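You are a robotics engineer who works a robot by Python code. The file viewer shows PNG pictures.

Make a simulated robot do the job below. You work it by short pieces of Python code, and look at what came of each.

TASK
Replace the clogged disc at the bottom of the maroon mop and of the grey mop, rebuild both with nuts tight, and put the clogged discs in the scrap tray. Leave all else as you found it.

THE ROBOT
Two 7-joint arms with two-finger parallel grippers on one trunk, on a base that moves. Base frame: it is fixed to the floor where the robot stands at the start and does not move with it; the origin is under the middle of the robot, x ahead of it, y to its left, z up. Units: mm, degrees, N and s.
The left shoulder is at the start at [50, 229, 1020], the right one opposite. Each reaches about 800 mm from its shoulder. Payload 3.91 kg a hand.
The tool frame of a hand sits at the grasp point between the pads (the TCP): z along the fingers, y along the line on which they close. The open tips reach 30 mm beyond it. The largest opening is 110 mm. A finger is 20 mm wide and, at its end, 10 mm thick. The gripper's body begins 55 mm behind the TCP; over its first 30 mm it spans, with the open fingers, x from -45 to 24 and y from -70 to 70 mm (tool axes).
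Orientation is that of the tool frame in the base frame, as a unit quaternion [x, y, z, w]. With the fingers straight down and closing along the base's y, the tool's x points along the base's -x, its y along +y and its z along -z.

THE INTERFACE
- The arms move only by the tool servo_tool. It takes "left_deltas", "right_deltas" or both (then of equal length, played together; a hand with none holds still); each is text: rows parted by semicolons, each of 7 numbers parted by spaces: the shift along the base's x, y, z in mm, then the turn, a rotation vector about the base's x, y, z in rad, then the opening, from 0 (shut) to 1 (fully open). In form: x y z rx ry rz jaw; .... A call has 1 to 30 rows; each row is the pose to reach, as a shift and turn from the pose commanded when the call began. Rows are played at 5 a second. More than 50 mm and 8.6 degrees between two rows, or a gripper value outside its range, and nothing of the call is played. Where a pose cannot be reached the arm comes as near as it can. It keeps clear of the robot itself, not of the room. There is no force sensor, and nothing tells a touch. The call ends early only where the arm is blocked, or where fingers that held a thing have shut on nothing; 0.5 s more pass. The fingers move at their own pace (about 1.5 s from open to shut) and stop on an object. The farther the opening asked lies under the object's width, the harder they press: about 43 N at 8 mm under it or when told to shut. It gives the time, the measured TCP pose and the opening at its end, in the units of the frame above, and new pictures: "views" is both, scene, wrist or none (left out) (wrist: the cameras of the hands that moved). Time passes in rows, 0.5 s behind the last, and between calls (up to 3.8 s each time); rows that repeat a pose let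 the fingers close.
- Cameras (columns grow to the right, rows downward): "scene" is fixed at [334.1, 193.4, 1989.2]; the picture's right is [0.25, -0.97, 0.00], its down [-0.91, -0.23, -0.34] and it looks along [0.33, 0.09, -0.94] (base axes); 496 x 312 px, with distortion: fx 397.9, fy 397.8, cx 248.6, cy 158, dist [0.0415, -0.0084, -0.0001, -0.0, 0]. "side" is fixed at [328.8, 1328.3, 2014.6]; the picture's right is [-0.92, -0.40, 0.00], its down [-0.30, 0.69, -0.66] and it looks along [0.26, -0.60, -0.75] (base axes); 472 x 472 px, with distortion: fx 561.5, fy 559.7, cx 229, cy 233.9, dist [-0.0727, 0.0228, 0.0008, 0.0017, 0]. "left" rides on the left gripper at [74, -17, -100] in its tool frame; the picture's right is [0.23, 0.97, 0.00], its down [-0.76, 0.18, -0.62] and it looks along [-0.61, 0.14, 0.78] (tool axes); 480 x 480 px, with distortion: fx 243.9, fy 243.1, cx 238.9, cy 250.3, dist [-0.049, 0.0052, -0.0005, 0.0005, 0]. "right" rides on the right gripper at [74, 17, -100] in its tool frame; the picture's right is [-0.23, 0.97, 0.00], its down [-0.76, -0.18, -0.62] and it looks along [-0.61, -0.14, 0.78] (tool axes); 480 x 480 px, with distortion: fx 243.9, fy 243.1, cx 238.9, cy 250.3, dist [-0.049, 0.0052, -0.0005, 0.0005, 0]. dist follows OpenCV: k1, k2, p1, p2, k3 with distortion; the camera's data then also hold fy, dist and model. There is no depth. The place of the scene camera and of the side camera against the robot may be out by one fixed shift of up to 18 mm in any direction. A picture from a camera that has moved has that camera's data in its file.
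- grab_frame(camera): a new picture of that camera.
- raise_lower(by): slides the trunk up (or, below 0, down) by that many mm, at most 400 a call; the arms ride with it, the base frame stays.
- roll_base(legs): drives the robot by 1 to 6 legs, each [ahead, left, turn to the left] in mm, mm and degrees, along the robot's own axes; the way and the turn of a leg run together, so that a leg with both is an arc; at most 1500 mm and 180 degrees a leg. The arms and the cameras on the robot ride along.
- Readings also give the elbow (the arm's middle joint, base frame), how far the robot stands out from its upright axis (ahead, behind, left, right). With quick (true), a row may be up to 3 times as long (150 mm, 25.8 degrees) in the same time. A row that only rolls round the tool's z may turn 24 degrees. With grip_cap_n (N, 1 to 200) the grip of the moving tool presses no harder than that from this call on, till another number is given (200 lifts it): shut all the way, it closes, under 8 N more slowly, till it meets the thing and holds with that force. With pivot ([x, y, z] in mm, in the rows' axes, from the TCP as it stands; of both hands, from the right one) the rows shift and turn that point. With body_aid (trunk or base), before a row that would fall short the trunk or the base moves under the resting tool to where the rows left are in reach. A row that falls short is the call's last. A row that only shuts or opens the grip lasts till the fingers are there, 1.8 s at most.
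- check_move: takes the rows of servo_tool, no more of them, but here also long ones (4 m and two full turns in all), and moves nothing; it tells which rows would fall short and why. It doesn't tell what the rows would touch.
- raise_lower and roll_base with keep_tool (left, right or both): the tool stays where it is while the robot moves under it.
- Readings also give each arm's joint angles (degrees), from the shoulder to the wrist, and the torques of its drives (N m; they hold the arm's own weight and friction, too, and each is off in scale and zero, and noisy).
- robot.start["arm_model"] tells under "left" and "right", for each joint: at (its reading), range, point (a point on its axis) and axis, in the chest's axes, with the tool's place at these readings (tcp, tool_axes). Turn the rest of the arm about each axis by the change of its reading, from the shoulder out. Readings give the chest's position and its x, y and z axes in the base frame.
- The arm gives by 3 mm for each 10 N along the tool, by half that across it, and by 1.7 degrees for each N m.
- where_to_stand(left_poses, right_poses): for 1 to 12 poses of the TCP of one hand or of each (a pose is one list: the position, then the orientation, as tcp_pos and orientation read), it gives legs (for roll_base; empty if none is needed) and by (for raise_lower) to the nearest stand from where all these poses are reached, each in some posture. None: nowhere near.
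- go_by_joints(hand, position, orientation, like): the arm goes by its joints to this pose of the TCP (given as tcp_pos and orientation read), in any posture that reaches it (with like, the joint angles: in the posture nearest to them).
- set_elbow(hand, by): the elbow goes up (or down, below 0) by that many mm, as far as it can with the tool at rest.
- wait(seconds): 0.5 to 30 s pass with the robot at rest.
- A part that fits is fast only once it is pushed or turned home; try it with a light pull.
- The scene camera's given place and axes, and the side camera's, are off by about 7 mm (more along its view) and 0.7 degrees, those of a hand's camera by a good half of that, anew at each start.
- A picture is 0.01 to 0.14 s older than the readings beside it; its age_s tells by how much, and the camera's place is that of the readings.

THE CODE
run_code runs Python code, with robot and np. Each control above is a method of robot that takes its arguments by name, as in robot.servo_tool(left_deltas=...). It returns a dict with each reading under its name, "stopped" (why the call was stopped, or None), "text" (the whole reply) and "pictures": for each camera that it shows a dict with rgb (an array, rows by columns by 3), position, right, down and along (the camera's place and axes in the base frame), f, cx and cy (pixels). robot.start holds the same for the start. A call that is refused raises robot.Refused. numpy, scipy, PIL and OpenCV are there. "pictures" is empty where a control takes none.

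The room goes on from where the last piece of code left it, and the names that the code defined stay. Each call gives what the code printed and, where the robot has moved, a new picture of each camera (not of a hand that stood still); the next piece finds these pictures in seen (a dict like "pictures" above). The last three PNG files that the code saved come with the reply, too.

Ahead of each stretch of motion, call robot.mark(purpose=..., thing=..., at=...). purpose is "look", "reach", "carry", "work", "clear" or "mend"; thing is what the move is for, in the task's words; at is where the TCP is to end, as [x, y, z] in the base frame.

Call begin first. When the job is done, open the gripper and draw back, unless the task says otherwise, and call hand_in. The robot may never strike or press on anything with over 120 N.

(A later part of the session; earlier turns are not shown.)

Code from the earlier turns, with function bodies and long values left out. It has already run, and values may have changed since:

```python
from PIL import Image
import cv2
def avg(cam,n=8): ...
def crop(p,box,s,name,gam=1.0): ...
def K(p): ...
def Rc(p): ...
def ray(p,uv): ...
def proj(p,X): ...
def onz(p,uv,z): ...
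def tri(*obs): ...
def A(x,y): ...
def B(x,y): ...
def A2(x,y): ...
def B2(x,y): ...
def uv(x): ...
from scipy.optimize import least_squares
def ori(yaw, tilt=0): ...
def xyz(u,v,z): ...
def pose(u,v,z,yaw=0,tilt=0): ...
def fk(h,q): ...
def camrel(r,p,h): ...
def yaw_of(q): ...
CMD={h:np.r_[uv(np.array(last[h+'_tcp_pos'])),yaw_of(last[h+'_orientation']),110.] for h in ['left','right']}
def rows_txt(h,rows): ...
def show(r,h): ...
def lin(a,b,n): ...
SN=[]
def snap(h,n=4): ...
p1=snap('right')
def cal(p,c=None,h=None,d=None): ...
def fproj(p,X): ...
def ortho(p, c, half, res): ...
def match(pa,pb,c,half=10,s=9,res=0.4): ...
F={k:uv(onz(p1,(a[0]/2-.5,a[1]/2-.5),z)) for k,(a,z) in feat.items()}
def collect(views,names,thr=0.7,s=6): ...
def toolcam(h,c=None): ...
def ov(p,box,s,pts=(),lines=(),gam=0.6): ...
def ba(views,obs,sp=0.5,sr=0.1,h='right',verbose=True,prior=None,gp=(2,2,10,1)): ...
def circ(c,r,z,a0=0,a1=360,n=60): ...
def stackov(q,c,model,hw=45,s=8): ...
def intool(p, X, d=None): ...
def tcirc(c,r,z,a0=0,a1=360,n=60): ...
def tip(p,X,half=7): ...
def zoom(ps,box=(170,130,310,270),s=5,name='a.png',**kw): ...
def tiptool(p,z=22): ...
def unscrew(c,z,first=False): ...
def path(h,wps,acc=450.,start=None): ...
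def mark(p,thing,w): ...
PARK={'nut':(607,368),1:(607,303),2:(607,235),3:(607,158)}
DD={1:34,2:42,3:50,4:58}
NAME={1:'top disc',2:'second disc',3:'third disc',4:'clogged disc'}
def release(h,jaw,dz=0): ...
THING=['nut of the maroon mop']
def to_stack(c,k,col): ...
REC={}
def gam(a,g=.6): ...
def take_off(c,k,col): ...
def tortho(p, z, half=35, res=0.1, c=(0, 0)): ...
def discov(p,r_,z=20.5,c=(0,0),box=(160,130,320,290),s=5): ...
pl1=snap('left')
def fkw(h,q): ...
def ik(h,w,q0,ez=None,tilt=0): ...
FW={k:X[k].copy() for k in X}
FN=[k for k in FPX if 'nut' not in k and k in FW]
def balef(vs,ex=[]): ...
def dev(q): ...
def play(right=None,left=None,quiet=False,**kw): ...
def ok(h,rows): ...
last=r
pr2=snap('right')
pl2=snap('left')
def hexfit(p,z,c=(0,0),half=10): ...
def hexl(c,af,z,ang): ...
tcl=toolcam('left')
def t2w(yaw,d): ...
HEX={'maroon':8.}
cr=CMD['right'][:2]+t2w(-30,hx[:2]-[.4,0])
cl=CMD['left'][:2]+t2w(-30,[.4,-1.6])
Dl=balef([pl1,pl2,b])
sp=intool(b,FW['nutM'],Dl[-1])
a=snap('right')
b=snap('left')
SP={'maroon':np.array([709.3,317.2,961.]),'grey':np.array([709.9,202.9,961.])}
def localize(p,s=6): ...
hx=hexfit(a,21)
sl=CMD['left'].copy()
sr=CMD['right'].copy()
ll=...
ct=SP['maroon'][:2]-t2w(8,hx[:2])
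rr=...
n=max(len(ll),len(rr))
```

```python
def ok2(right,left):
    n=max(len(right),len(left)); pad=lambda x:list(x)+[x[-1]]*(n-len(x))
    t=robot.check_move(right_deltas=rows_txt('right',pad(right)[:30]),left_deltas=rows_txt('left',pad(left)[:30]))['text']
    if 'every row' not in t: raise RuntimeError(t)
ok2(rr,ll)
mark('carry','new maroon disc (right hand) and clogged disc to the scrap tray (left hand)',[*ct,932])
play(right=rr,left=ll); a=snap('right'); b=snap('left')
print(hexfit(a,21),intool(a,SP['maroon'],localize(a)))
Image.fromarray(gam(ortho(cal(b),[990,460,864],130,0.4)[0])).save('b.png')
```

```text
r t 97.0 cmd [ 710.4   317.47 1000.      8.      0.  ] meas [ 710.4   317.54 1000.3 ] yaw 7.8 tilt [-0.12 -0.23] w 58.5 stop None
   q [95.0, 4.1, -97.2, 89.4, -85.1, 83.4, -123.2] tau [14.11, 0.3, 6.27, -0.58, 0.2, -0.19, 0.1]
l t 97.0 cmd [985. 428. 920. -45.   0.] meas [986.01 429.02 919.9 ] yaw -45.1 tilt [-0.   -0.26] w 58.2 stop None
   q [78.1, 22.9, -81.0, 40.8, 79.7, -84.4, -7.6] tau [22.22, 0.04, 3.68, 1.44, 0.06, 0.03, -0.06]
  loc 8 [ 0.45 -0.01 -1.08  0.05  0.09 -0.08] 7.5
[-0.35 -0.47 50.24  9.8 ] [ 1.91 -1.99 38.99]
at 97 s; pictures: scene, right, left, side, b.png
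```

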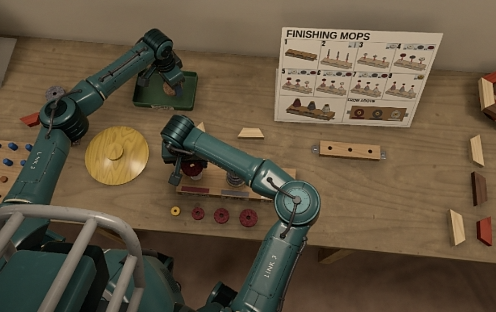

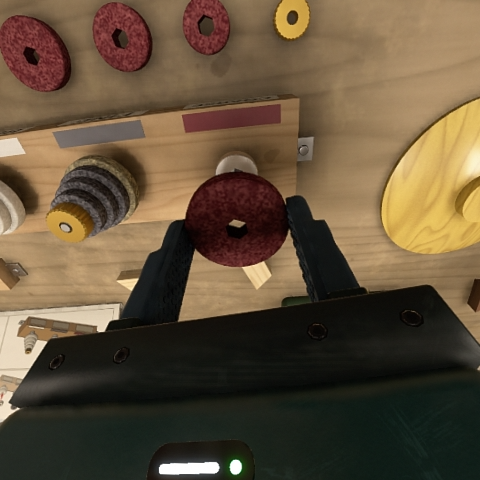

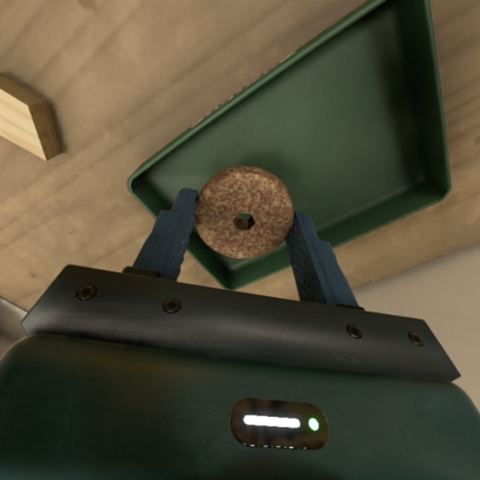

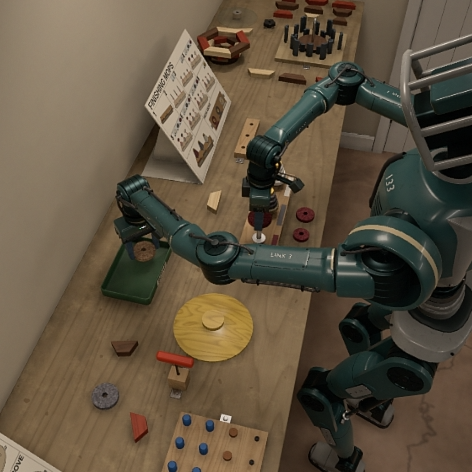

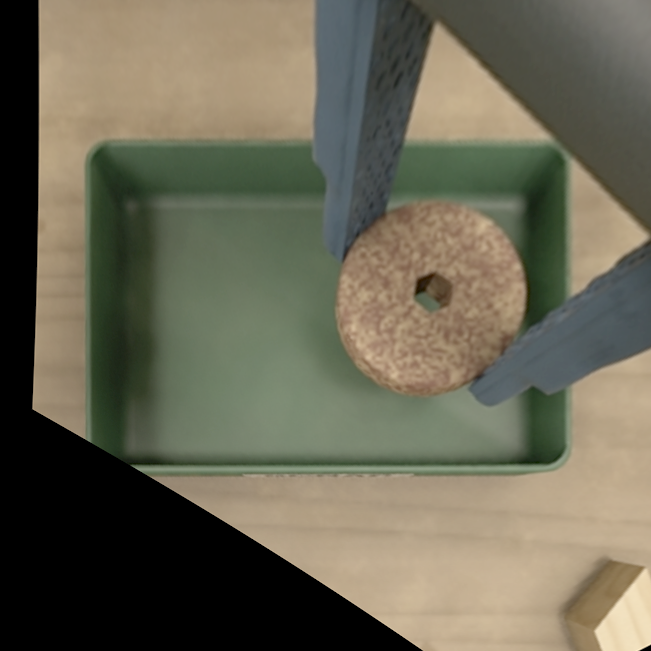

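```python
d=localize(a); q=cal(a,d=d)
print(camrel(a['r'],a,'right')[0])
px,_=tip(a,SP['grey']); print(px,fproj(q,xyz(*FW['nutG'])),FW['nutG'],uv(onz(q,px,FW['nutG'][2])))
for i,k,px in collect([p1,a],FN,s=6):
    if i==1: print(k,fproj(q,xyz(*FW[k]))-px)
F.update(FW)
Image.fromarray(ov(a,(205,140,270,195),14,lines=[fproj(q,circ(SP['maroon'],16,899))])).save('a.png')
```

```text
loc 8 [ 0.45 -0.01 -1.08  0.05  0.09 -0.08] 7.5
[  73.38   19.09 -100.68]
[ 64.82 227.53] [ 64.48 227.79] [709.95 202.74 961.09] [709.77 203.09 961.09]
FL [0.14 0.05]
lab1 [-0.1   0.02]
lab2 [0.08 0.03]
lab3 [-0.08  0.03]
s1 [0.09 0.14]
s2 [-0.03  0.06]
s4 [-0.76 -0.8 ]
s6 [ 0.15 -0.25]
at 97 s; pictures: a.png
```

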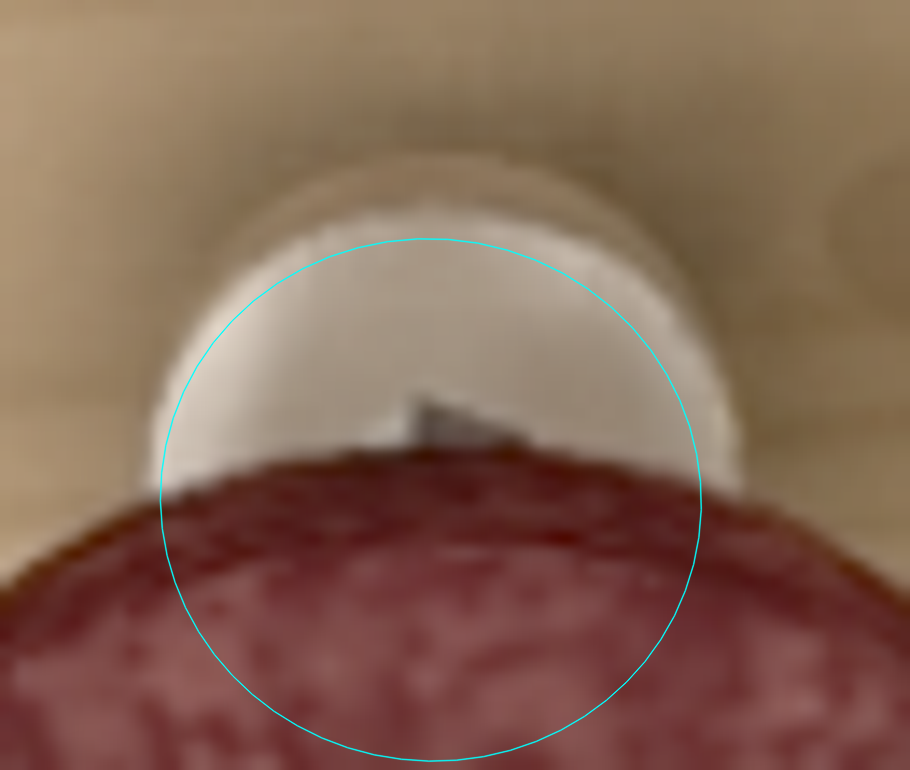

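```python
ct=CMD['right'][:2]+t2w(8,[.5,-1.2])
rr=path('right',[([*ct,996,8,0],30,1),([*ct,972,8,0],28,0)])
ll=path('left',[([986,424,884,-45,0],70,0),([986,424,876,-45,0],25,0)])
play(right=rr,left=ll); a=snap('right'); b=snap('left')
print(intool(a,SP['maroon'],localize(a)))
zoom([a,b],(160,130,320,290))
```

```text
r t 98.7 cmd [710.07 316.22 972.     8.     0.  ] meas [710.12 315.86 973.  ] yaw 7.8 tilt [-0.   -0.23] w 58.5 stop None
   q [92.4, 4.1, -99.4, 89.2, -87.6, 80.9, -123.2] tau [13.47, -0.01, 6.03, -0.55, 0.18, -0.2, 0.11]
l t 98.7 cmd [986. 424. 876. -45.   0.] meas [985.28 424.58 877.8 ] yaw -45.1 tilt [ 0.15 -0.21] w 58.2 stop None
   q [74.6, 18.5, -80.6, 32.8, 78.4, -80.0, -11.1] tau [19.91, 0.19, 2.67, 1.75, 0.05, 0.14, -0.01]
  loc 7 [-0.38 -0.57  0.56 -0.02 -0.01 -0.1 ] 1.9
[ 1.13 -0.43 11.76]
at 99 s; pictures: scene, right, left, side, a.png
```

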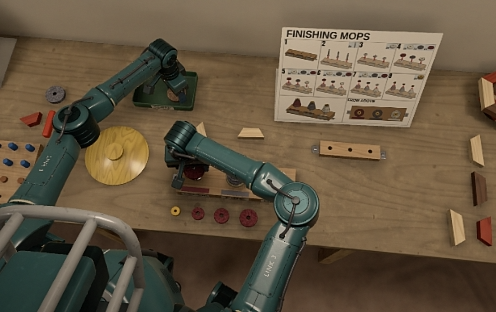

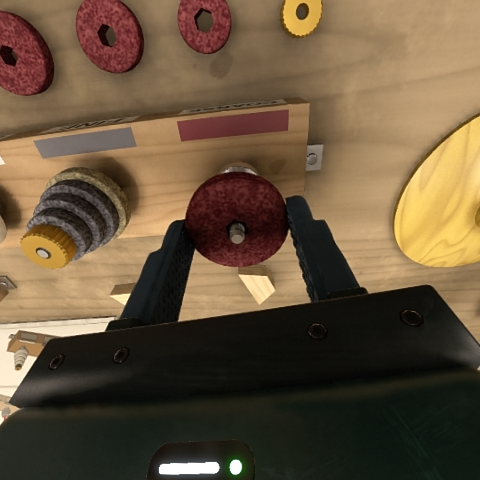

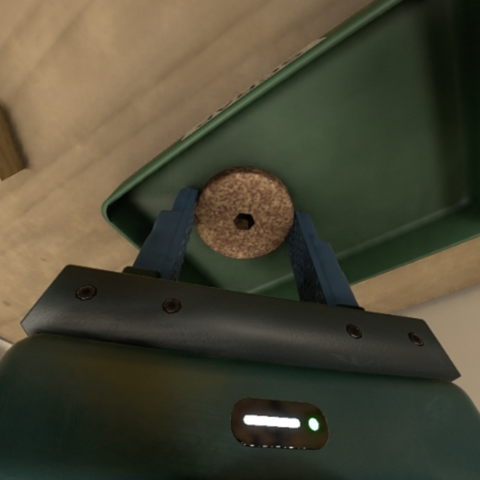

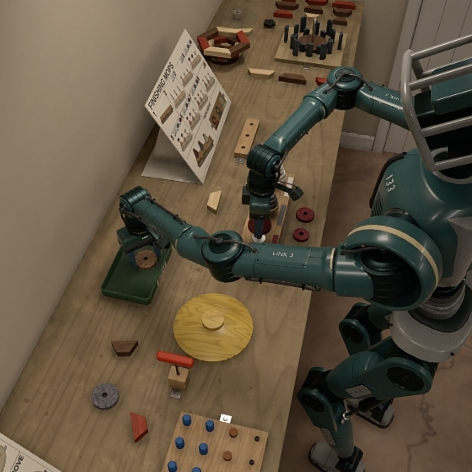

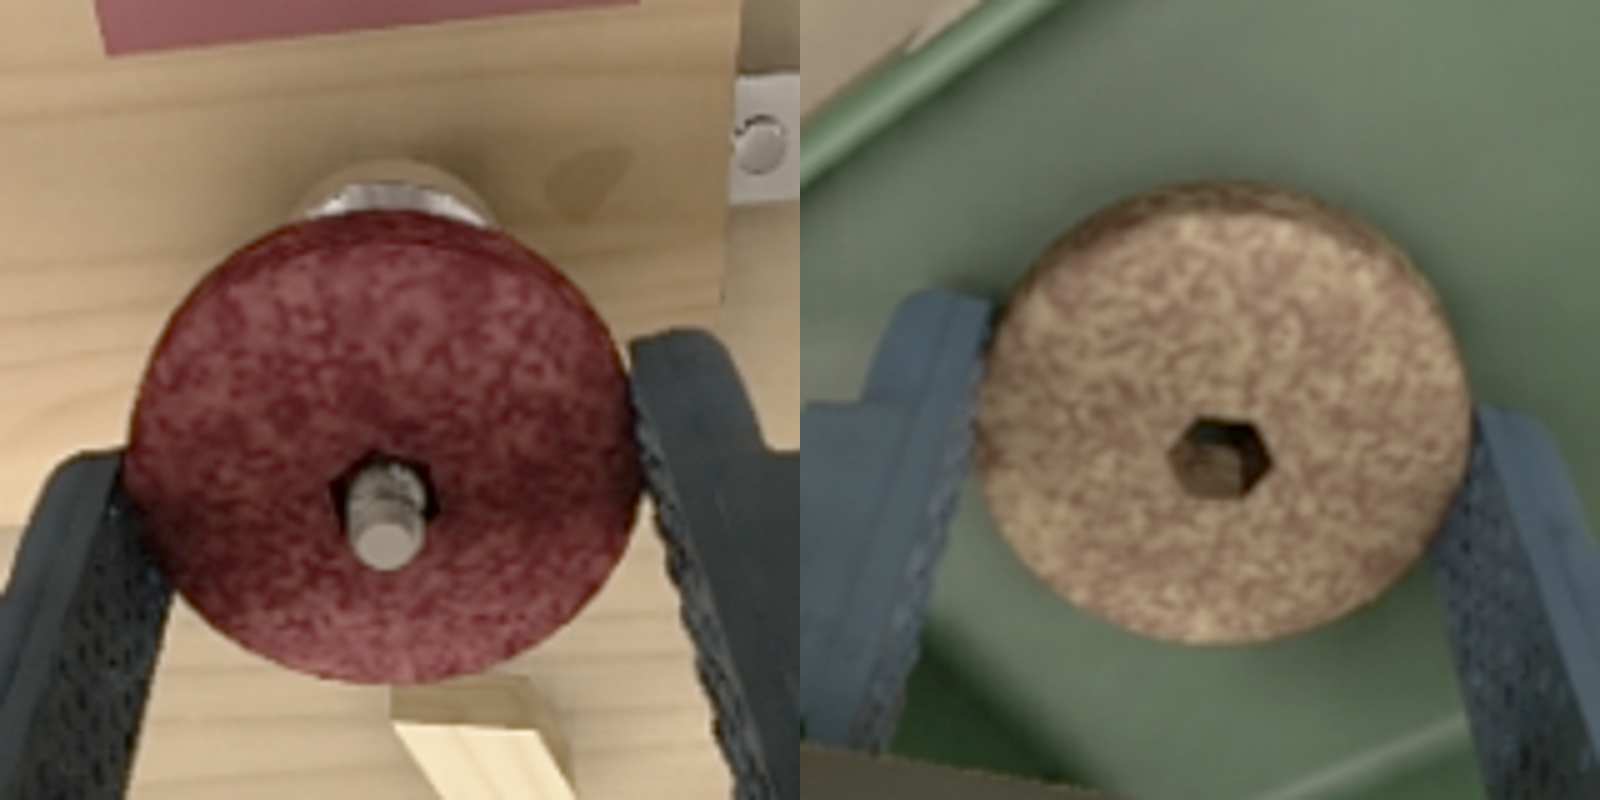

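```python
ct=CMD['right'][:2]+t2w(8,[0,-.2])
rr=path('right',[([*ct,937,8,0],50,0),([*ct,930.5,8,0],22,0)])
o=CMD['left'].copy(); o[4]=68; o[2]+=1
ll=[o,o,o]+path('left',[([986,424,935,-45,68],120,20),([930,470,1010,-35,72],160,0)],start=o)
play(right=rr,left=ll); a=snap('right'); b=snap('left')
print(intool(a,SP['maroon'],localize(a)))
zoom([a],(160,130,320,310))
```

```text
r t 101.2 cmd [710.1  316.02 930.5    8.     0.  ] meas [710.26 315.43 931.8 ] yaw 7.8 tilt [-0.   -0.23] w 58.5 stop None
   q [88.5, 3.5, -102.5, 87.8, -91.2, 77.5, -123.2] tau [13.07, 0.13, 5.36, -0.14, 0.28, -0.13, 0.08]
l t 101.2 cmd [ 930.  470. 1010.  -35.   72.] meas [ 929.76  471.88 1011.1 ] yaw -35.1 tilt [-0.04 -0.11] w 71.2 stop None
   q [84.7, 41.5, -80.9, 73.1, 84.7, -94.0, 16.0] tau [19.66, -0.08, 5.44, 0.63, 0.17, -0.01, -0.16]
  loc 4 [-0.4   0.09 -0.09  0.01  0.02 -0.02] 0.3
[  1.17   0.06 -29.28]
at 101 s; pictures: scene, right, left, side, a.png
```

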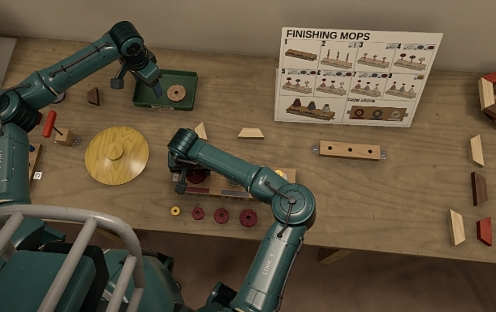

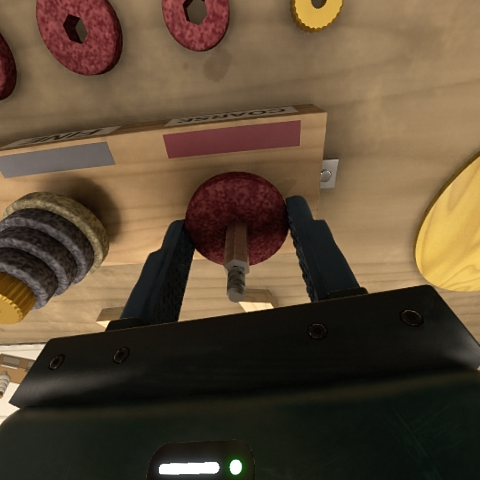

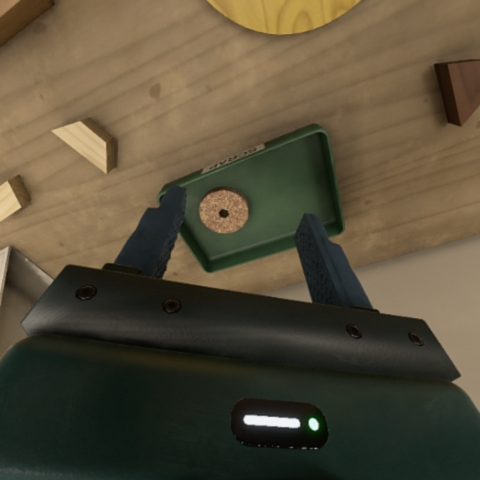

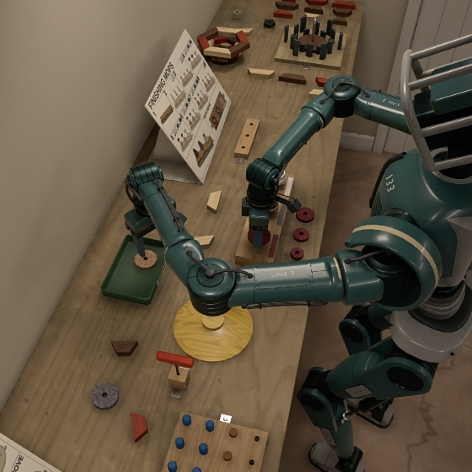

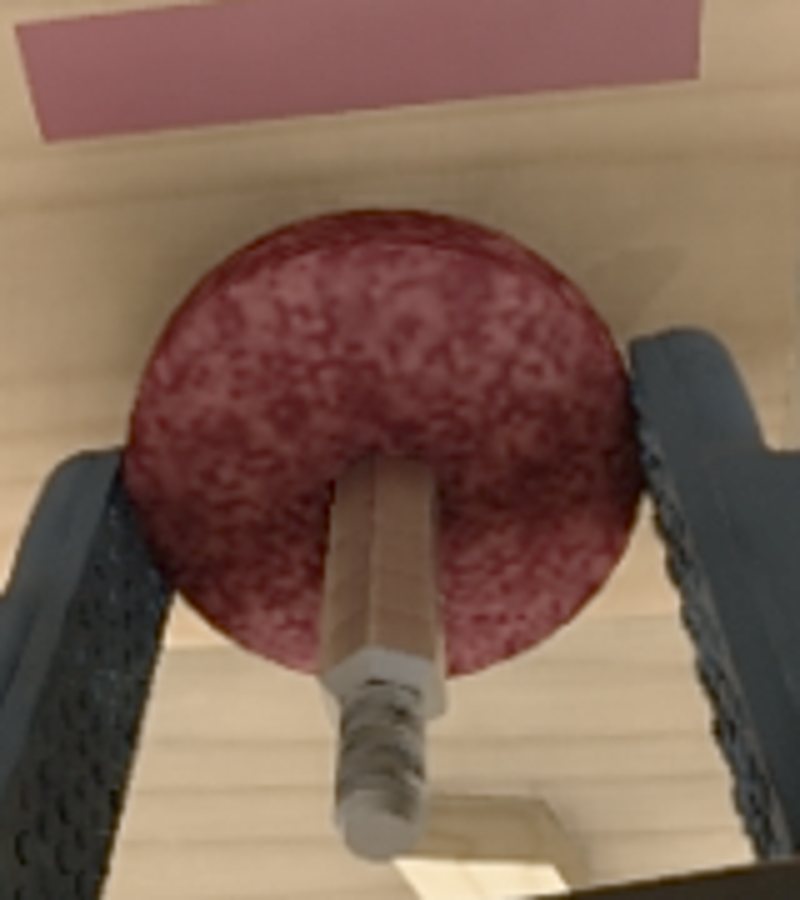

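```python
SEAT={4:931.7,3:944.2,2:956.7,1:969.2}
HELD={}
def fetch(k,col):
    s=CMD['right'].copy(); u_,v_=PARK[k]; j=DD[k]+14; THING[0]='%s of the %s mop'%(NAME[k],col); d=s[:2]-[u_,v_]
    mark('reach',THING[0],[u_,v_,872])
    play(right=path('right',[([*s[:2],1012,s[3],s[4]],130,16),([u_+.12*d[0],v_+.12*d[1],1000,0,j],220,50),([u_,v_,890,0,j],170,0)]),quiet=True)
    p=snap('right'); hx=hexfit(p,890-851.3); print('hover',hx)
    assert np.abs(hx[:2]).max()<5 and 10<hx[3]<12.3
    c=CMD['right'][:2]+t2w(0,.8*(hx[:2]-[.3,0]))
    rows=path('right',[([*c,872,0,j-3],60,0)]); g=rows[-1].copy(); g[4]=0
    play(right=rows+[g]); p=snap('right'); hx=hexfit(p,21); print('held',hx); HELD['hx']=hx; HELD['p']=p
    assert abs(last['right_width']-DD[k])<2.5 and 10<hx[3]<12.3
def over(k,col):
    hx=HELD['hx']; yaw=(HEX[col]-hx[2]+30)%60-30; s=CMD['right'].copy()
    c=SP[col][:2]-t2w(yaw,hx[:2])+[-.3,-.8]; d=c-s[:2]
    mark('carry',THING[0],[*c,SEAT[k]])
    play(right=path('right',[([*s[:2],915,0,0],150,15),([*(s[:2]+.12*d),1014,yaw*.6,0],220,50),([*c,1020,yaw,0],190,16),([*c,1000,yaw,0],80,0)]))
    p=snap('right'); e=intool(p,SP[col],localize(p)); print('spindle',e,'bore',hx[:2]); HELD['err']=e[:2]-hx[:2]; HELD['tau']=tausum(); return p
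def tausum(h='right'): t=last[h+'_joint torques']; return t[0]+t[2]
def thread(k,col):
    s=CMD['right'].copy(); yaw=s[3]; assert np.abs(HELD['err']).max()<3
    c=s[:2]+t2w(yaw,.8*HELD['err'])
    play(right=path('right',[([*c,996,yaw,0],30,1),([*c,972.5,yaw,0],30,0)]))
    p=snap('right'); e=intool(p,SP[col],localize(p)); print('spindle',e,'dtau',tausum()-HELD['tau'])
    assert tausum()-HELD['tau']>-3.5
    c=c+t2w(yaw,.5*(e[:2]-HELD['hx'][:2])); z=SEAT[k]-1.5
    play(right=path('right',([([*c,z+6,yaw,0],50,0)] if k>1 else [])+[([*c,z,yaw,0],22,0)]))
    p=snap('right'); e=intool(p,SP[col],localize(p)); print('spindle',e,'tcp z',961+e[2],'dtau',tausum()-HELD['tau']); return p
THING[0]='new maroon disc'
release('right',70,1)
fetch(3,'maroon'); p=over(3,'maroon'); q=thread(3,'maroon')
zoom([HELD['p'],p,q],(170,140,310,300),4)
```

```text
hover [ 0.79 -1.33  6.89 11.04]
r t 107.0 cmd [606.61 156.94 872.     0.     0.  ] meas [607.97 158.63 872.7 ] yaw 0.0 tilt [0.02 0.23] w 50.2 stop None
   q [83.6, 37.1, -109.6, 115.4, -105.4, 71.2, -118.4] tau [11.8, 0.33, 5.22, 0.78, 0.23, -0.13, 0.04]
held [ 0.98 -0.07  4.34 10.88]
r t 109.7 cmd [ 709.97  316.53 1000.      3.66    0.  ] meas [ 710.5   316.91 1000.3 ] yaw 3.7 tilt [-0.01 -0.11] w 50.2 stop None
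   q [95.4, 4.5, -97.6, 89.8, -84.7, 82.9, -119.1] tau [14.34, 1.24, 6.14, -0.42, 0.16, -0.2, 0.11]
  loc 9 [ 0.    0.45 -0.72  0.13  0.07 -0.05] 12.3
spindle [ 0.89  0.2  39.37] bore [ 0.98 -0.07]
r t 111.0 cmd [710.04 316.74 972.5    3.66   0.  ] meas [710.85 316.55 977.6 ] yaw 3.7 tilt [ 0.11 -0.01] w 50.2 stop None
   q [93.1, 4.2, -99.4, 89.1, -86.8, 80.9, -119.2] tau [10.61, -0.44, 3.28, -0.91, -0.07, -0.42, 0.03]
  loc 7 [-0.57 -0.91 -0.09 -0.02  0.    0.01] 1.7
spindle [ 1.25 -0.49 16.35] dtau -6.590000000000002
Traceback (most recent call last):
  File "code44", line 32, in <module>
    fetch(3,'maroon'); p=over(3,'maroon'); q=thread(3,'maroon')
                                             ~~~~~~^^^^^^^^^^^^
  File "code44", line 26, in thread
    assert tausum()-HELD['tau']>-3.5
           ^^^^^^^^^^^^^^^^^^^^^^^^^
AssertionError
at 111 s; pictures: scene, right, side
```

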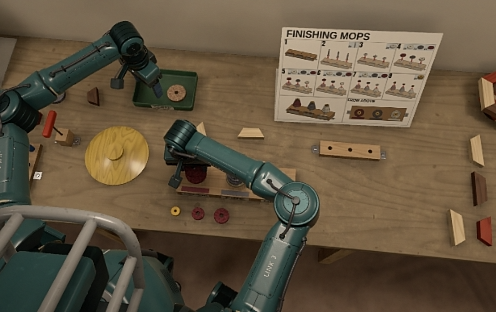

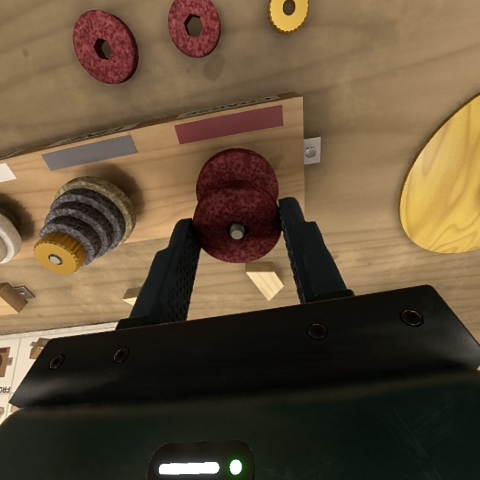

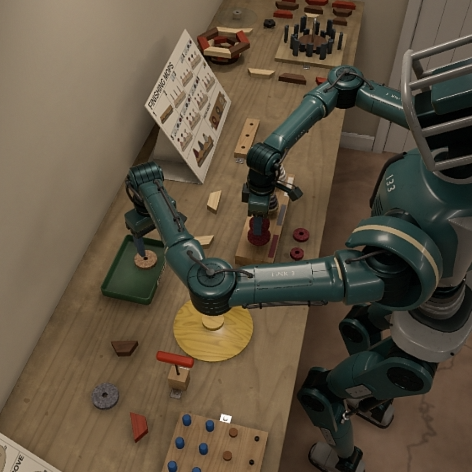

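```python
pj=SN[-1]
def hexov(p,hx,z=21,half=10,res=.03):
    im=gam(tortho(p,z,half,res),.5).copy(); P_=hexl(hx[:2],hx[3],z,hx[2])
    for x,y,_ in P_: cv2.circle(im,(int((half-y)/res),int((x+half)/res)),3,(0,255,0),-1)
    return im
Image.fromarray(np.hstack([hexov(HELD['p'],HELD['hx']),hexov(pj,HELD['hx'])])).save('a.png')
print(tiptool(pj,16.4))
```

```text
([1.24, -0.27, 16.4], 6.75)
at 111 s; pictures: a.png
```

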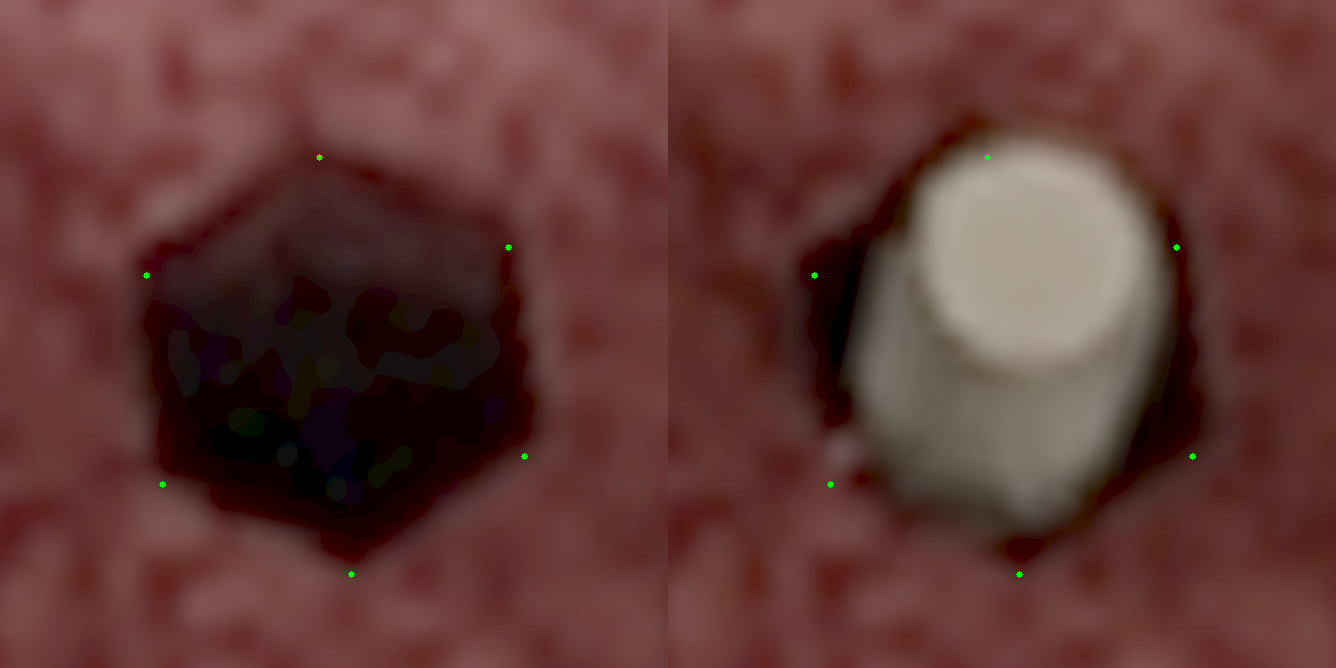

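```python
s=CMD['right'].copy(); c=s[:2]+t2w(s[3],[.8,-.35])
mark('mend',THING[0],[*c,SEAT[3]])
play(right=[[*(s[:2]*.5+c*.5),978,2.5,0],[*c,977,1.5,0],[*c,973,1.5,0]])
p=snap('right'); e=intool(p,SP['maroon'],localize(p)); print('spindle',e,'dtau',tausum()-HELD['tau'])
def rimfit(p,r_,z=21,c=(0,0),show=False):
    """centre of a held disc from its far top rim and near bottom rim against the table"""
    tc=toolcam(p['hand']); c=np.array(c,float); img=p['rgb'].astype(np.float32); out=[]
    for zz,angs in ((z+.5,np.arange(125,236,3)),(z+11.8,np.arange(-50,51,3))):
        pts=[]
        for a in np.radians(angs):
            t=np.arange(r_-4,r_+4,.05); P_=np.c_[c[0]+t*np.cos(a),c[1]+t*np.sin(a),zz+0*t]; px=fproj(tc,P_).astype(np.float32)
            v=cv2.remap(img,px[None,:,0],px[None,:,1],cv2.INTER_CUBIC)[0]; f=v[:,1]-.8*v[:,2]
            lo=np.median(f[:30]); hi=np.median(f[-40:]); i=np.nonzero(f<lo+.4*(hi-lo))[0]
            if len(i): pts.append(P_[i[-1],:2])
        pts=np.array(pts); s_=least_squares(lambda x:np.linalg.norm(pts-x,axis=1)-r_,c,loss='soft_l1',f_scale=.2); out.append(s_.x)
    return np.array(out)
print(rimfit(HELD['p'],25))
for k,z in ((1,23.3),(2,24),(3,21.5)): print(k,rimfit(REC['maroon',k,'down'],DD[k]/2,z).ravel(),hexfit(REC['maroon',k,'down'],z))
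```

```text
r t 112.0 cmd [709.26 316.34 973.     1.5    0.  ] meas [709.53 317.17 973.7 ] yaw 1.6 tilt [-0.23  0.02] w 50.2 stop None
   q [92.8, 4.2, -99.7, 89.2, -87.0, 80.6, -117.0] tau [14.12, 0.24, 6.17, -0.62, 0.21, -0.15, 0.05]
  loc 7 [-0.3   0.58 -0.77  0.06  0.07 -0.02] 1.9
spindle [ 1.01 -0.21 11.91] dtau -0.19000000000000128
[[ 0.5  -0.03]
 [ 0.93 -0.21]]
1 [ 0.64 -0.05  1.17 -0.25] [ 0.85 -0.01  8.35 11.35]
2 [ 0.31  0.1   0.79 -0.1 ] [ 0.57 -0.02  7.2  11.15]
3 [ 0.05  0.05  0.47 -0.21] [ 0.5  -0.06  4.23 10.95]
at 112 s; pictures: scene, right, side
```

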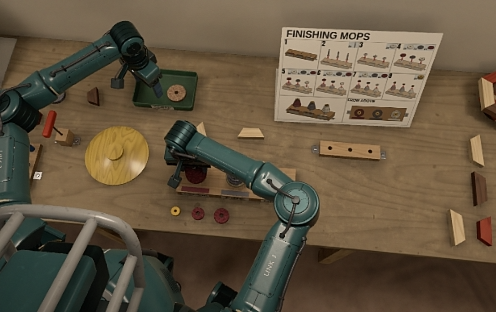

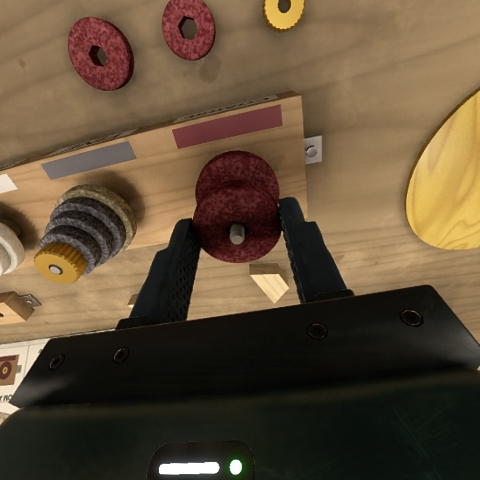

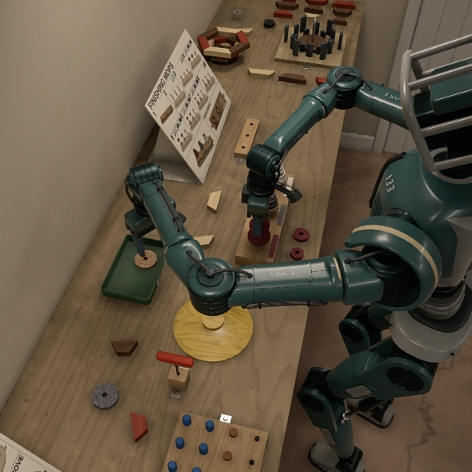

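```python
def seat(k,col,e,h='right'):
    s=CMD[h].copy(); yaw=s[3]
    c=s[:2]+t2w(yaw,.5*(e[:2]-HELD['hx'][:2])); z=SEAT[k]-1.5
    mark('carry',THING[0],[*c,z])
    play(**{h:path(h,([([*c,z+6,yaw,0],50,0)] if k>1 else [])+[([*c,z,yaw,0],22,0)])})
    p=snap(h); e=intool(p,SP[col],localize(p)); print('spindle',e,'tcp z',961+e[2],'dtau',tausum(h)-HELD['tau']); return p
def thread(k,col,h='right'):
    s=CMD[h].copy(); yaw=s[3]; assert np.abs(HELD['err']).max()<3
    c=s[:2]+t2w(yaw,.8*HELD['err'])
    play(**{h:path(h,[([*c,996,yaw,0],30,1),([*c,979.5,yaw,0],35,0)])},quiet=True)
    p=snap(h); e=intool(p,SP[col],localize(p)); err=e[:2]-HELD['hx'][:2]; print('spindle',e,tiptool(p,e[2]),'err',err,'dtau',tausum(h)-HELD['tau'])
    assert tausum(h)-HELD['tau']>-2.5; HELD['p2']=p
    c=c+t2w(yaw,err)
    play(**{h:[[*c,978.8,yaw,0],[*c,976.5,yaw,0],[*c,973.5,yaw,0]]})
    p=snap(h); e=intool(p,SP[col],localize(p)); print('spindle',e,'dtau',tausum(h)-HELD['tau'])
    assert tausum(h)-HELD['tau']>-2.5
    return seat(k,col,e,h)
_fetch=fetch
def fetch(k,col):
    _fetch(k,col); rf=rimfit(HELD['p'],DD[k]/2); print('rim',rf.ravel()); HELD['hx'][:2]=rf.mean(0)
q0=seat(3,'maroon',e)
assert tausum()-HELD['tau']>-6
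release('right',62,1)
fetch(2,'maroon'); p=over(2,'maroon'); q=thread(2,'maroon')
zoom([q0,HELD['p2'],q],(170,140,310,300),4)
```

```text
r t 113.1 cmd [709.25 316.27 942.7    1.5    0.  ] meas [710.11 316.37 943.9 ] yaw 1.6 tilt [-0.23  0.02] w 50.2 stop None
   q [90.1, 3.7, -101.8, 88.3, -89.5, 78.3, -117.0] tau [12.15, -0.14, 5.05, -0.92, -0.03, -0.35, 0.02]
  loc 4 [ 0.58  0.11  0.41  0.01 -0.03 -0.03] 0.6
spindle [  0.77   0.09 -16.45] tcp z 944.5529008677559 dtau -3.280000000000001
hover [ 1.01  0.47  7.38 11.15]
r t 118.3 cmd [606.43 235.37 872.     0.     0.  ] meas [606.89 235.34 872.3 ] yaw 0.0 tilt [-0.11  0.01] w 42.4 stop None
   q [84.1, 23.2, -110.8, 113.7, -104.7, 71.4, -106.0] tau [11.89, 0.2, 4.96, 0.88, 0.27, -0.14, 0.07]
held [ 0.64  0.01  3.42 11.06]
rim [ 0.13 -0.02  0.92 -0.15]
r t 120.9 cmd [ 709.52  316.53 1000.      4.58    0.  ] meas [709.22 315.91 999.6 ] yaw 4.3 tilt [0.23 0.1 ] w 42.4 stop None
   q [94.9, 4.8, -97.3, 90.0, -85.2, 82.9, -119.7] tau [13.89, 0.6, 5.9, -0.53, 0.22, -0.22, 0.06]
  loc 8 [-0.28  0.28  0.23  0.12 -0.   -0.04] 2.7
spindle [ 0.91  0.16 38.88] bore [ 0.52 -0.08]
  loc 6 [-1.33  0.31  0.18  0.03  0.02  0.03] 1.8
spindle [ 0.54 -0.83 18.74] ([0.4, -0.65, 18.74], 6.27) err [ 0.01 -0.75] dtau 0.3500000000000014
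r t 122.9 cmd [709.24 315.96 973.5    4.58   0.  ] meas [710.62 315.78 974.5 ] yaw 4.3 tilt [0.23 0.1 ] w 42.4 stop None
   q [92.5, 4.5, -99.3, 89.6, -87.5, 80.7, -119.5] tau [13.58, 0.05, 6.18, -0.78, 0.19, -0.17, 0.02]
  loc 6 [-0.12 -0.14 -0.    0.01 -0.02 -0.01] 0.7
spindle [ 0.82  0.06 12.98] dtau -0.030000000000001137
r t 123.7 cmd [709.09 316.01 955.2    4.58   0.  ] meas [710.88 316.14 956.6 ] yaw 4.3 tilt [0.12 0.11] w 42.4 stop None
   q [90.9, 4.2, -100.6, 89.2, -89.0, 79.3, -119.5] tau [12.16, -0.17, 4.9, -1.03, 0.06, -0.28, 0.06]
  loc 6 [-0.79 -0.7   0.7  -0.   -0.05  0.03] 2.8
spindle [ 0.45  0.12 -4.16] tcp z 956.8437861958781 dtau -2.729999999999997
at 124 s; pictures: scene, right, side, a.png
```

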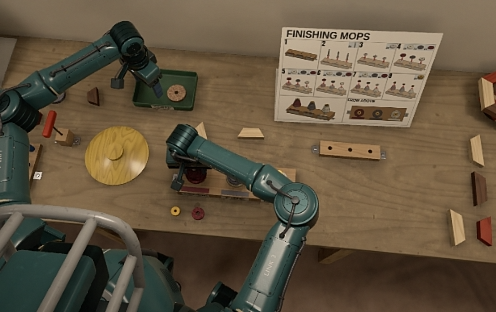

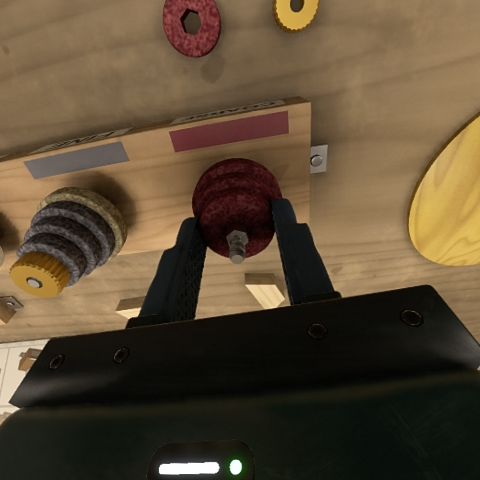

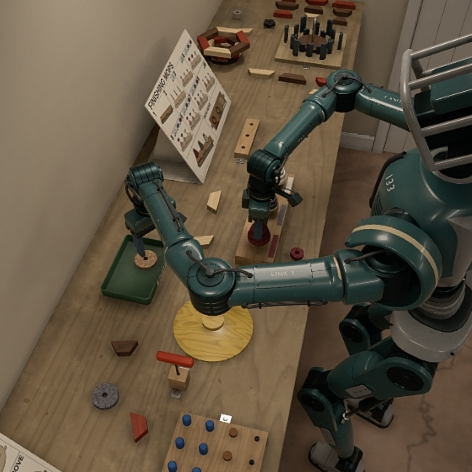

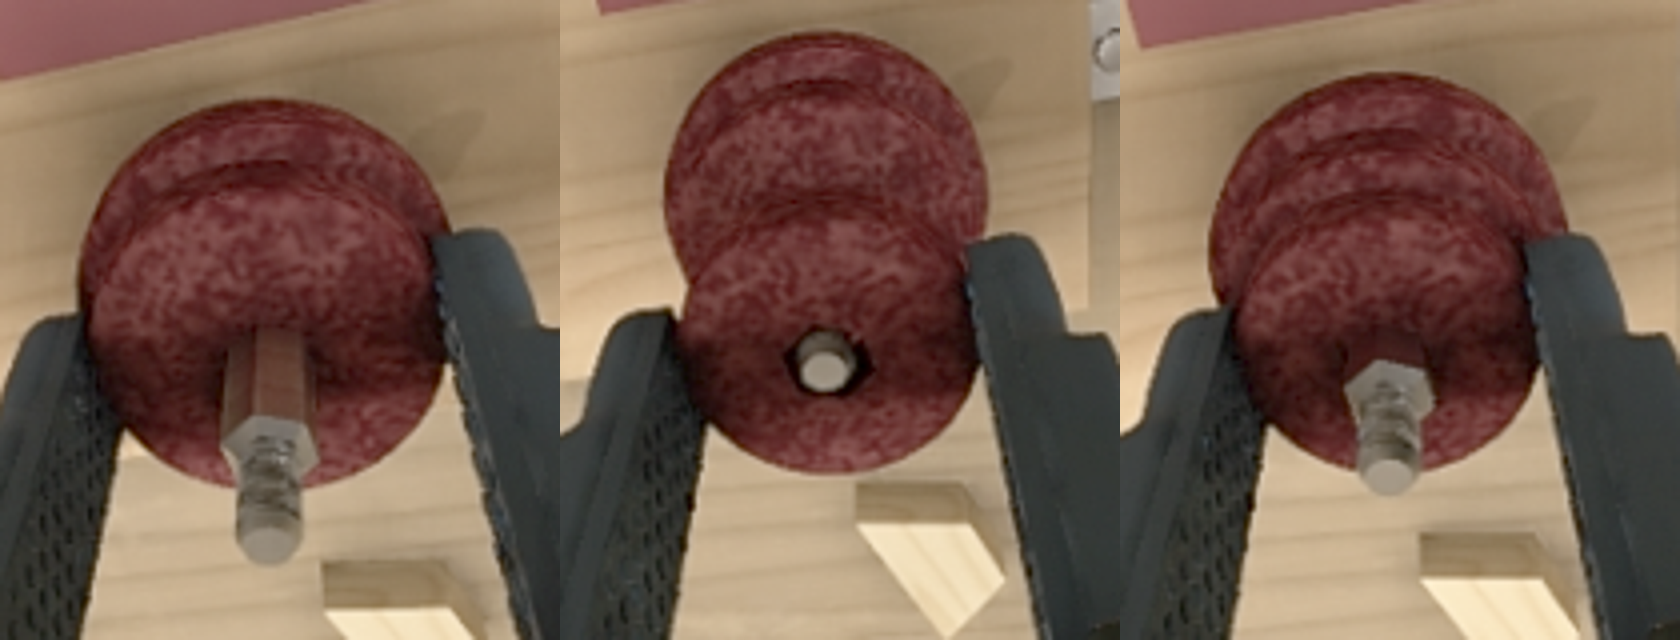

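```python
def fetch(k,col):
    _fetch(k,col); rf=rimfit(HELD['p'],DD[k]/2); print('rim',rf.ravel()); HELD['hx'][:2]=rf.mean(0)
    hv=hexfit(SN[-2],890-851.3)[2]; HELD['hx'][2]=hv+.3*((HELD['hx'][2]-hv+30)%60-30)
release('right',54,1)
fetch(1,'maroon'); p=over(1,'maroon'); q=thread(1,'maroon')
zoom([HELD['p'],HELD['p2'],q],(170,140,310,300),4)
```

```text
hover [ 0.64  0.12  7.1  11.32]
r t 128.6 cmd [606.73 303.09 872.     0.     0.  ] meas [607.73 302.3  872.4 ] yaw 0.1 tilt [-0.1   0.12] w 34.0 stop None
   q [85.1, 10.6, -111.0, 109.6, -102.4, 71.3, -98.1] tau [11.85, -0.37, 5.35, 0.67, 0.2, -0.12, 0.06]
held [ 1.14 -0.06  7.72 11.36]
rim [ 0.82 -0.05  1.54 -0.27]
r t 131.2 cmd [ 710.18  316.57 1000.      0.72    0.  ] meas [ 710.37  316.73 1000.  ] yaw 0.6 tilt [0. 0.] w 33.9 stop None
   q [95.3, 4.5, -97.7, 89.6, -84.6, 82.7, -116.2] tau [14.43, 1.01, 6.39, -0.86, 0.31, -0.06, 0.04]
  loc 8 [-0.22 -1.04 -0.01 -0.01  0.04 -0.  ] 3.5
spindle [ 1.84 -0.43 38.95] bore [ 1.18 -0.16]
  loc 7 [ 0.05  0.94 -0.2   0.05  0.01  0.03] 1.8
spindle [ 1.13 -0.26 18.43] ([0.83, 0.06, 18.43], 6.32) err [-0.05 -0.1 ] dtau -0.8399999999999999
r t 133.4 cmd [709.7  316.25 973.5    0.72   0.  ] meas [709.61 315.84 973.5 ] yaw 0.6 tilt [0. 0.] w 33.9 stop None
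   q [92.8, 4.3, -99.7, 89.4, -87.0, 80.5, -115.9] tau [14.03, -0.03, 5.96, -0.74, 0.15, -0.18, 0.11]
  loc 7 [ 0.38 -0.15  1.09  0.   -0.05  0.03] 2.6
spindle [ 0.89 -0.43 12.7 ] dtau -0.8300000000000018
r t 134.0 cmd [709.85 316.11 967.7    0.72   0.  ] meas [710.88 316.14 968.6 ] yaw 0.6 tilt [0. 0.] w 33.9 stop None
   q [92.4, 4.3, -100.0, 89.3, -87.4, 80.1, -116.0] tau [12.93, 0.97, 5.31, -0.48, 0.09, -0.15, 0.04]
  loc 7 [-1.07 -0.23 -0.6  -0.01  0.09  0.06] 3.2
spindle [0.9  0.27 8.62] tcp z 969.6199308301764 dtau -2.580000000000002
at 134 s; pictures: scene, right, side, a.png
```

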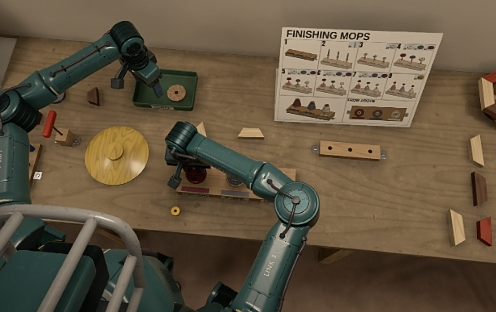

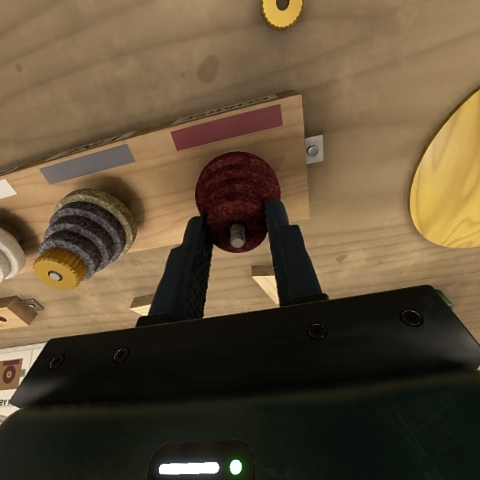

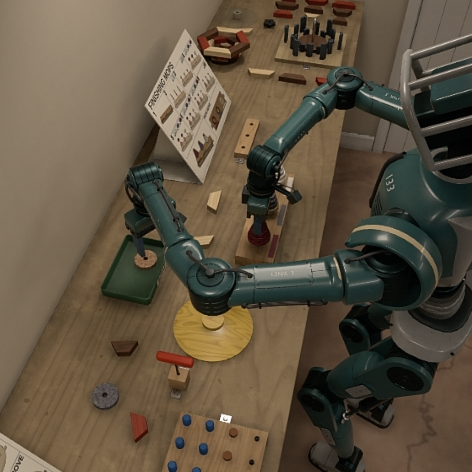

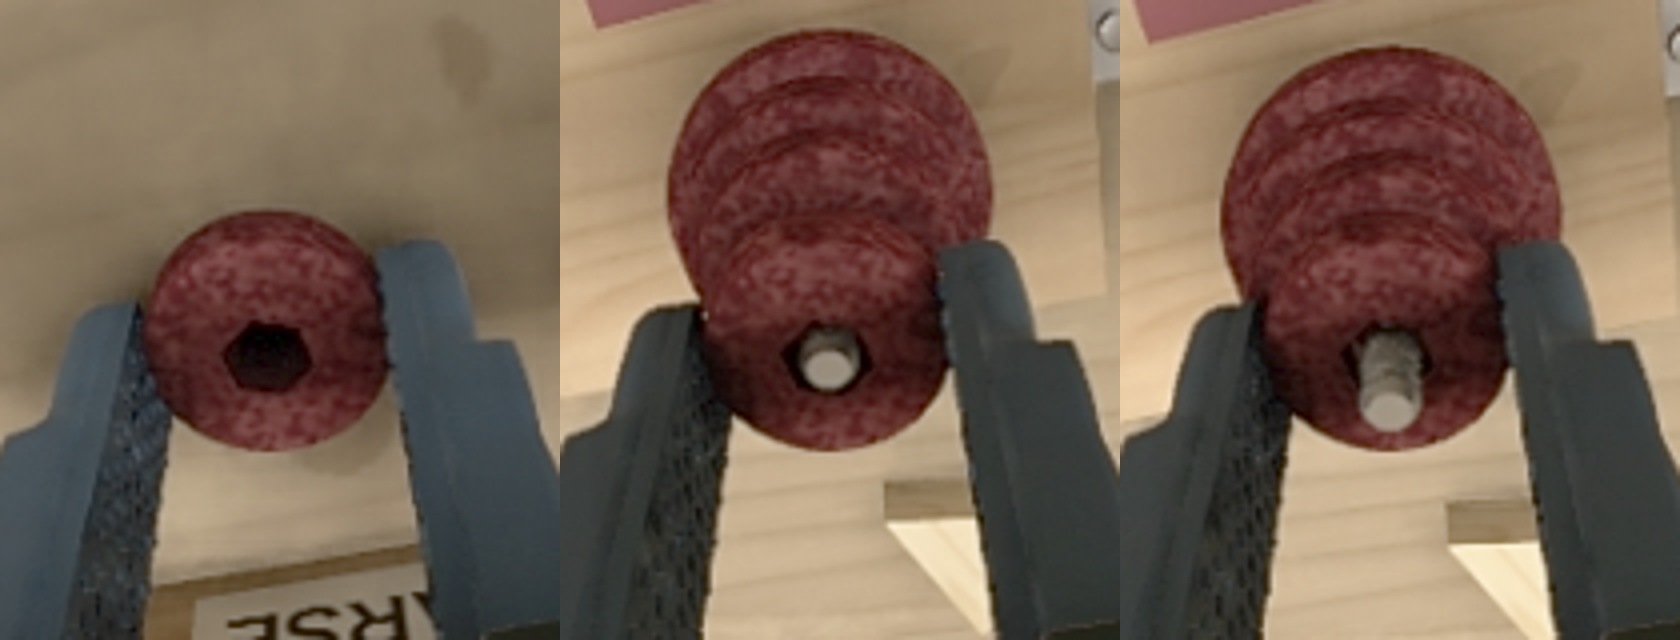

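```python
def fetch_nut(col):
    s=CMD['right'].copy(); u_,v_=PARK['nut']; j=40; THING[0]='nut of the %s mop'%col; d=s[:2]-[u_,v_]
    mark('reach',THING[0],[u_,v_,872])
    play(right=path('right',[([*s[:2],1014,s[3],s[4]],130,16),([u_+.12*d[0],v_+.12*d[1],1006,0,j],220,45),([u_,v_,890,0,j],170,0)]),quiet=True)
    p=snap('right'); hx=hexfit(p,890-849.7,half=7); print('hover',hx)
    assert np.abs(hx[:2]).max()<4 and 6.5<hx[3]<9
    c=CMD['right'][:2]+t2w(0,.9*(hx[:2]-[0,0]))
    rows=path('right',[([*c,872,0,j-3],60,0)]); g=rows[-1].copy(); g[4]=0
    play(right=rows+[g]); p=snap('right'); hx=hexfit(p,22.6,half=7); print('held',hx); HELD['hx']=hx; HELD['p']=p
    assert abs(last['right_width']-25.5)<2.5
    yaw=46 if col=='maroon' else 38; s=CMD['right'].copy()
    c=SP[col][:2]-t2w(yaw,hx[:2])+[-.5,-.9]; d=c-s[:2]
    mark('carry',THING[0],[*c,987])
    play(right=path('right',[([*s[:2],915,5,0],150,15),([*(s[:2]+.08*d),1016,yaw*.6,0],220,45),([*c,1018,yaw,0],190,16),([*c,997,yaw,0],80,0)]))
    p=snap('right'); e=intool(p,SP[col],localize(p)); print('spindle',e,'bore',hx[:2],hexfit(p,22.6,half=7)); HELD['err']=e[:2]-hx[:2]; HELD['tau']=tausum(); return p
release('right',46,1)
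p=fetch_nut('maroon')
ref=[q for q in SN if q['hand']=='right' and abs(q['cmd'][2]-991.4)<.2][0]
print('ref',hexfit(ref,23.7,half=7),intool(ref,SP['maroon'],localize(ref)))
zoom([HELD['p'],p,ref],(170,130,310,270),4)
```

```text
hover [-0.44  0.06 44.79  7.85]
r t 138.6 cmd [607.39 368.05 872.     0.     0.  ] meas [609.27 368.54 872.3 ] yaw 0.0 tilt [-0.12 -0.1 ] w 25.7 stop None
   q [85.1, -1.8, -111.3, 102.4, -99.7, 70.7, -93.2] tau [11.7, -0.45, 5.63, 0.46, 0.26, -0.06, 0.03]
held [-0.49 -0.25 54.28  7.87]
r t 141.2 cmd [708.27 316.12 997.    46.     0.  ] meas [708.71 315.28 996.1 ] yaw 45.8 tilt [0.07 0.14] w 25.6 stop None
   q [94.6, 5.0, -97.3, 90.3, -85.4, 83.0, -161.1] tau [14.59, 0.9, 6.26, -0.53, 0.13, -0.22, 0.1]
  loc 12 [-0.59  0.39  0.27  0.    0.02  0.02] 16.8
spindle [-0.96  0.39 35.93] bore [-0.49 -0.25] [-0.46 -0.25 42.64  7.94]
  loc 10 [-1.73 -0.07  0.68 -0.02  0.01 -0.  ] 3.8
ref [-0.42 -0.19 32.37  7.8 ] [ 0.74  0.05 30.69]
at 141 s; pictures: scene, right, side, a.png
```

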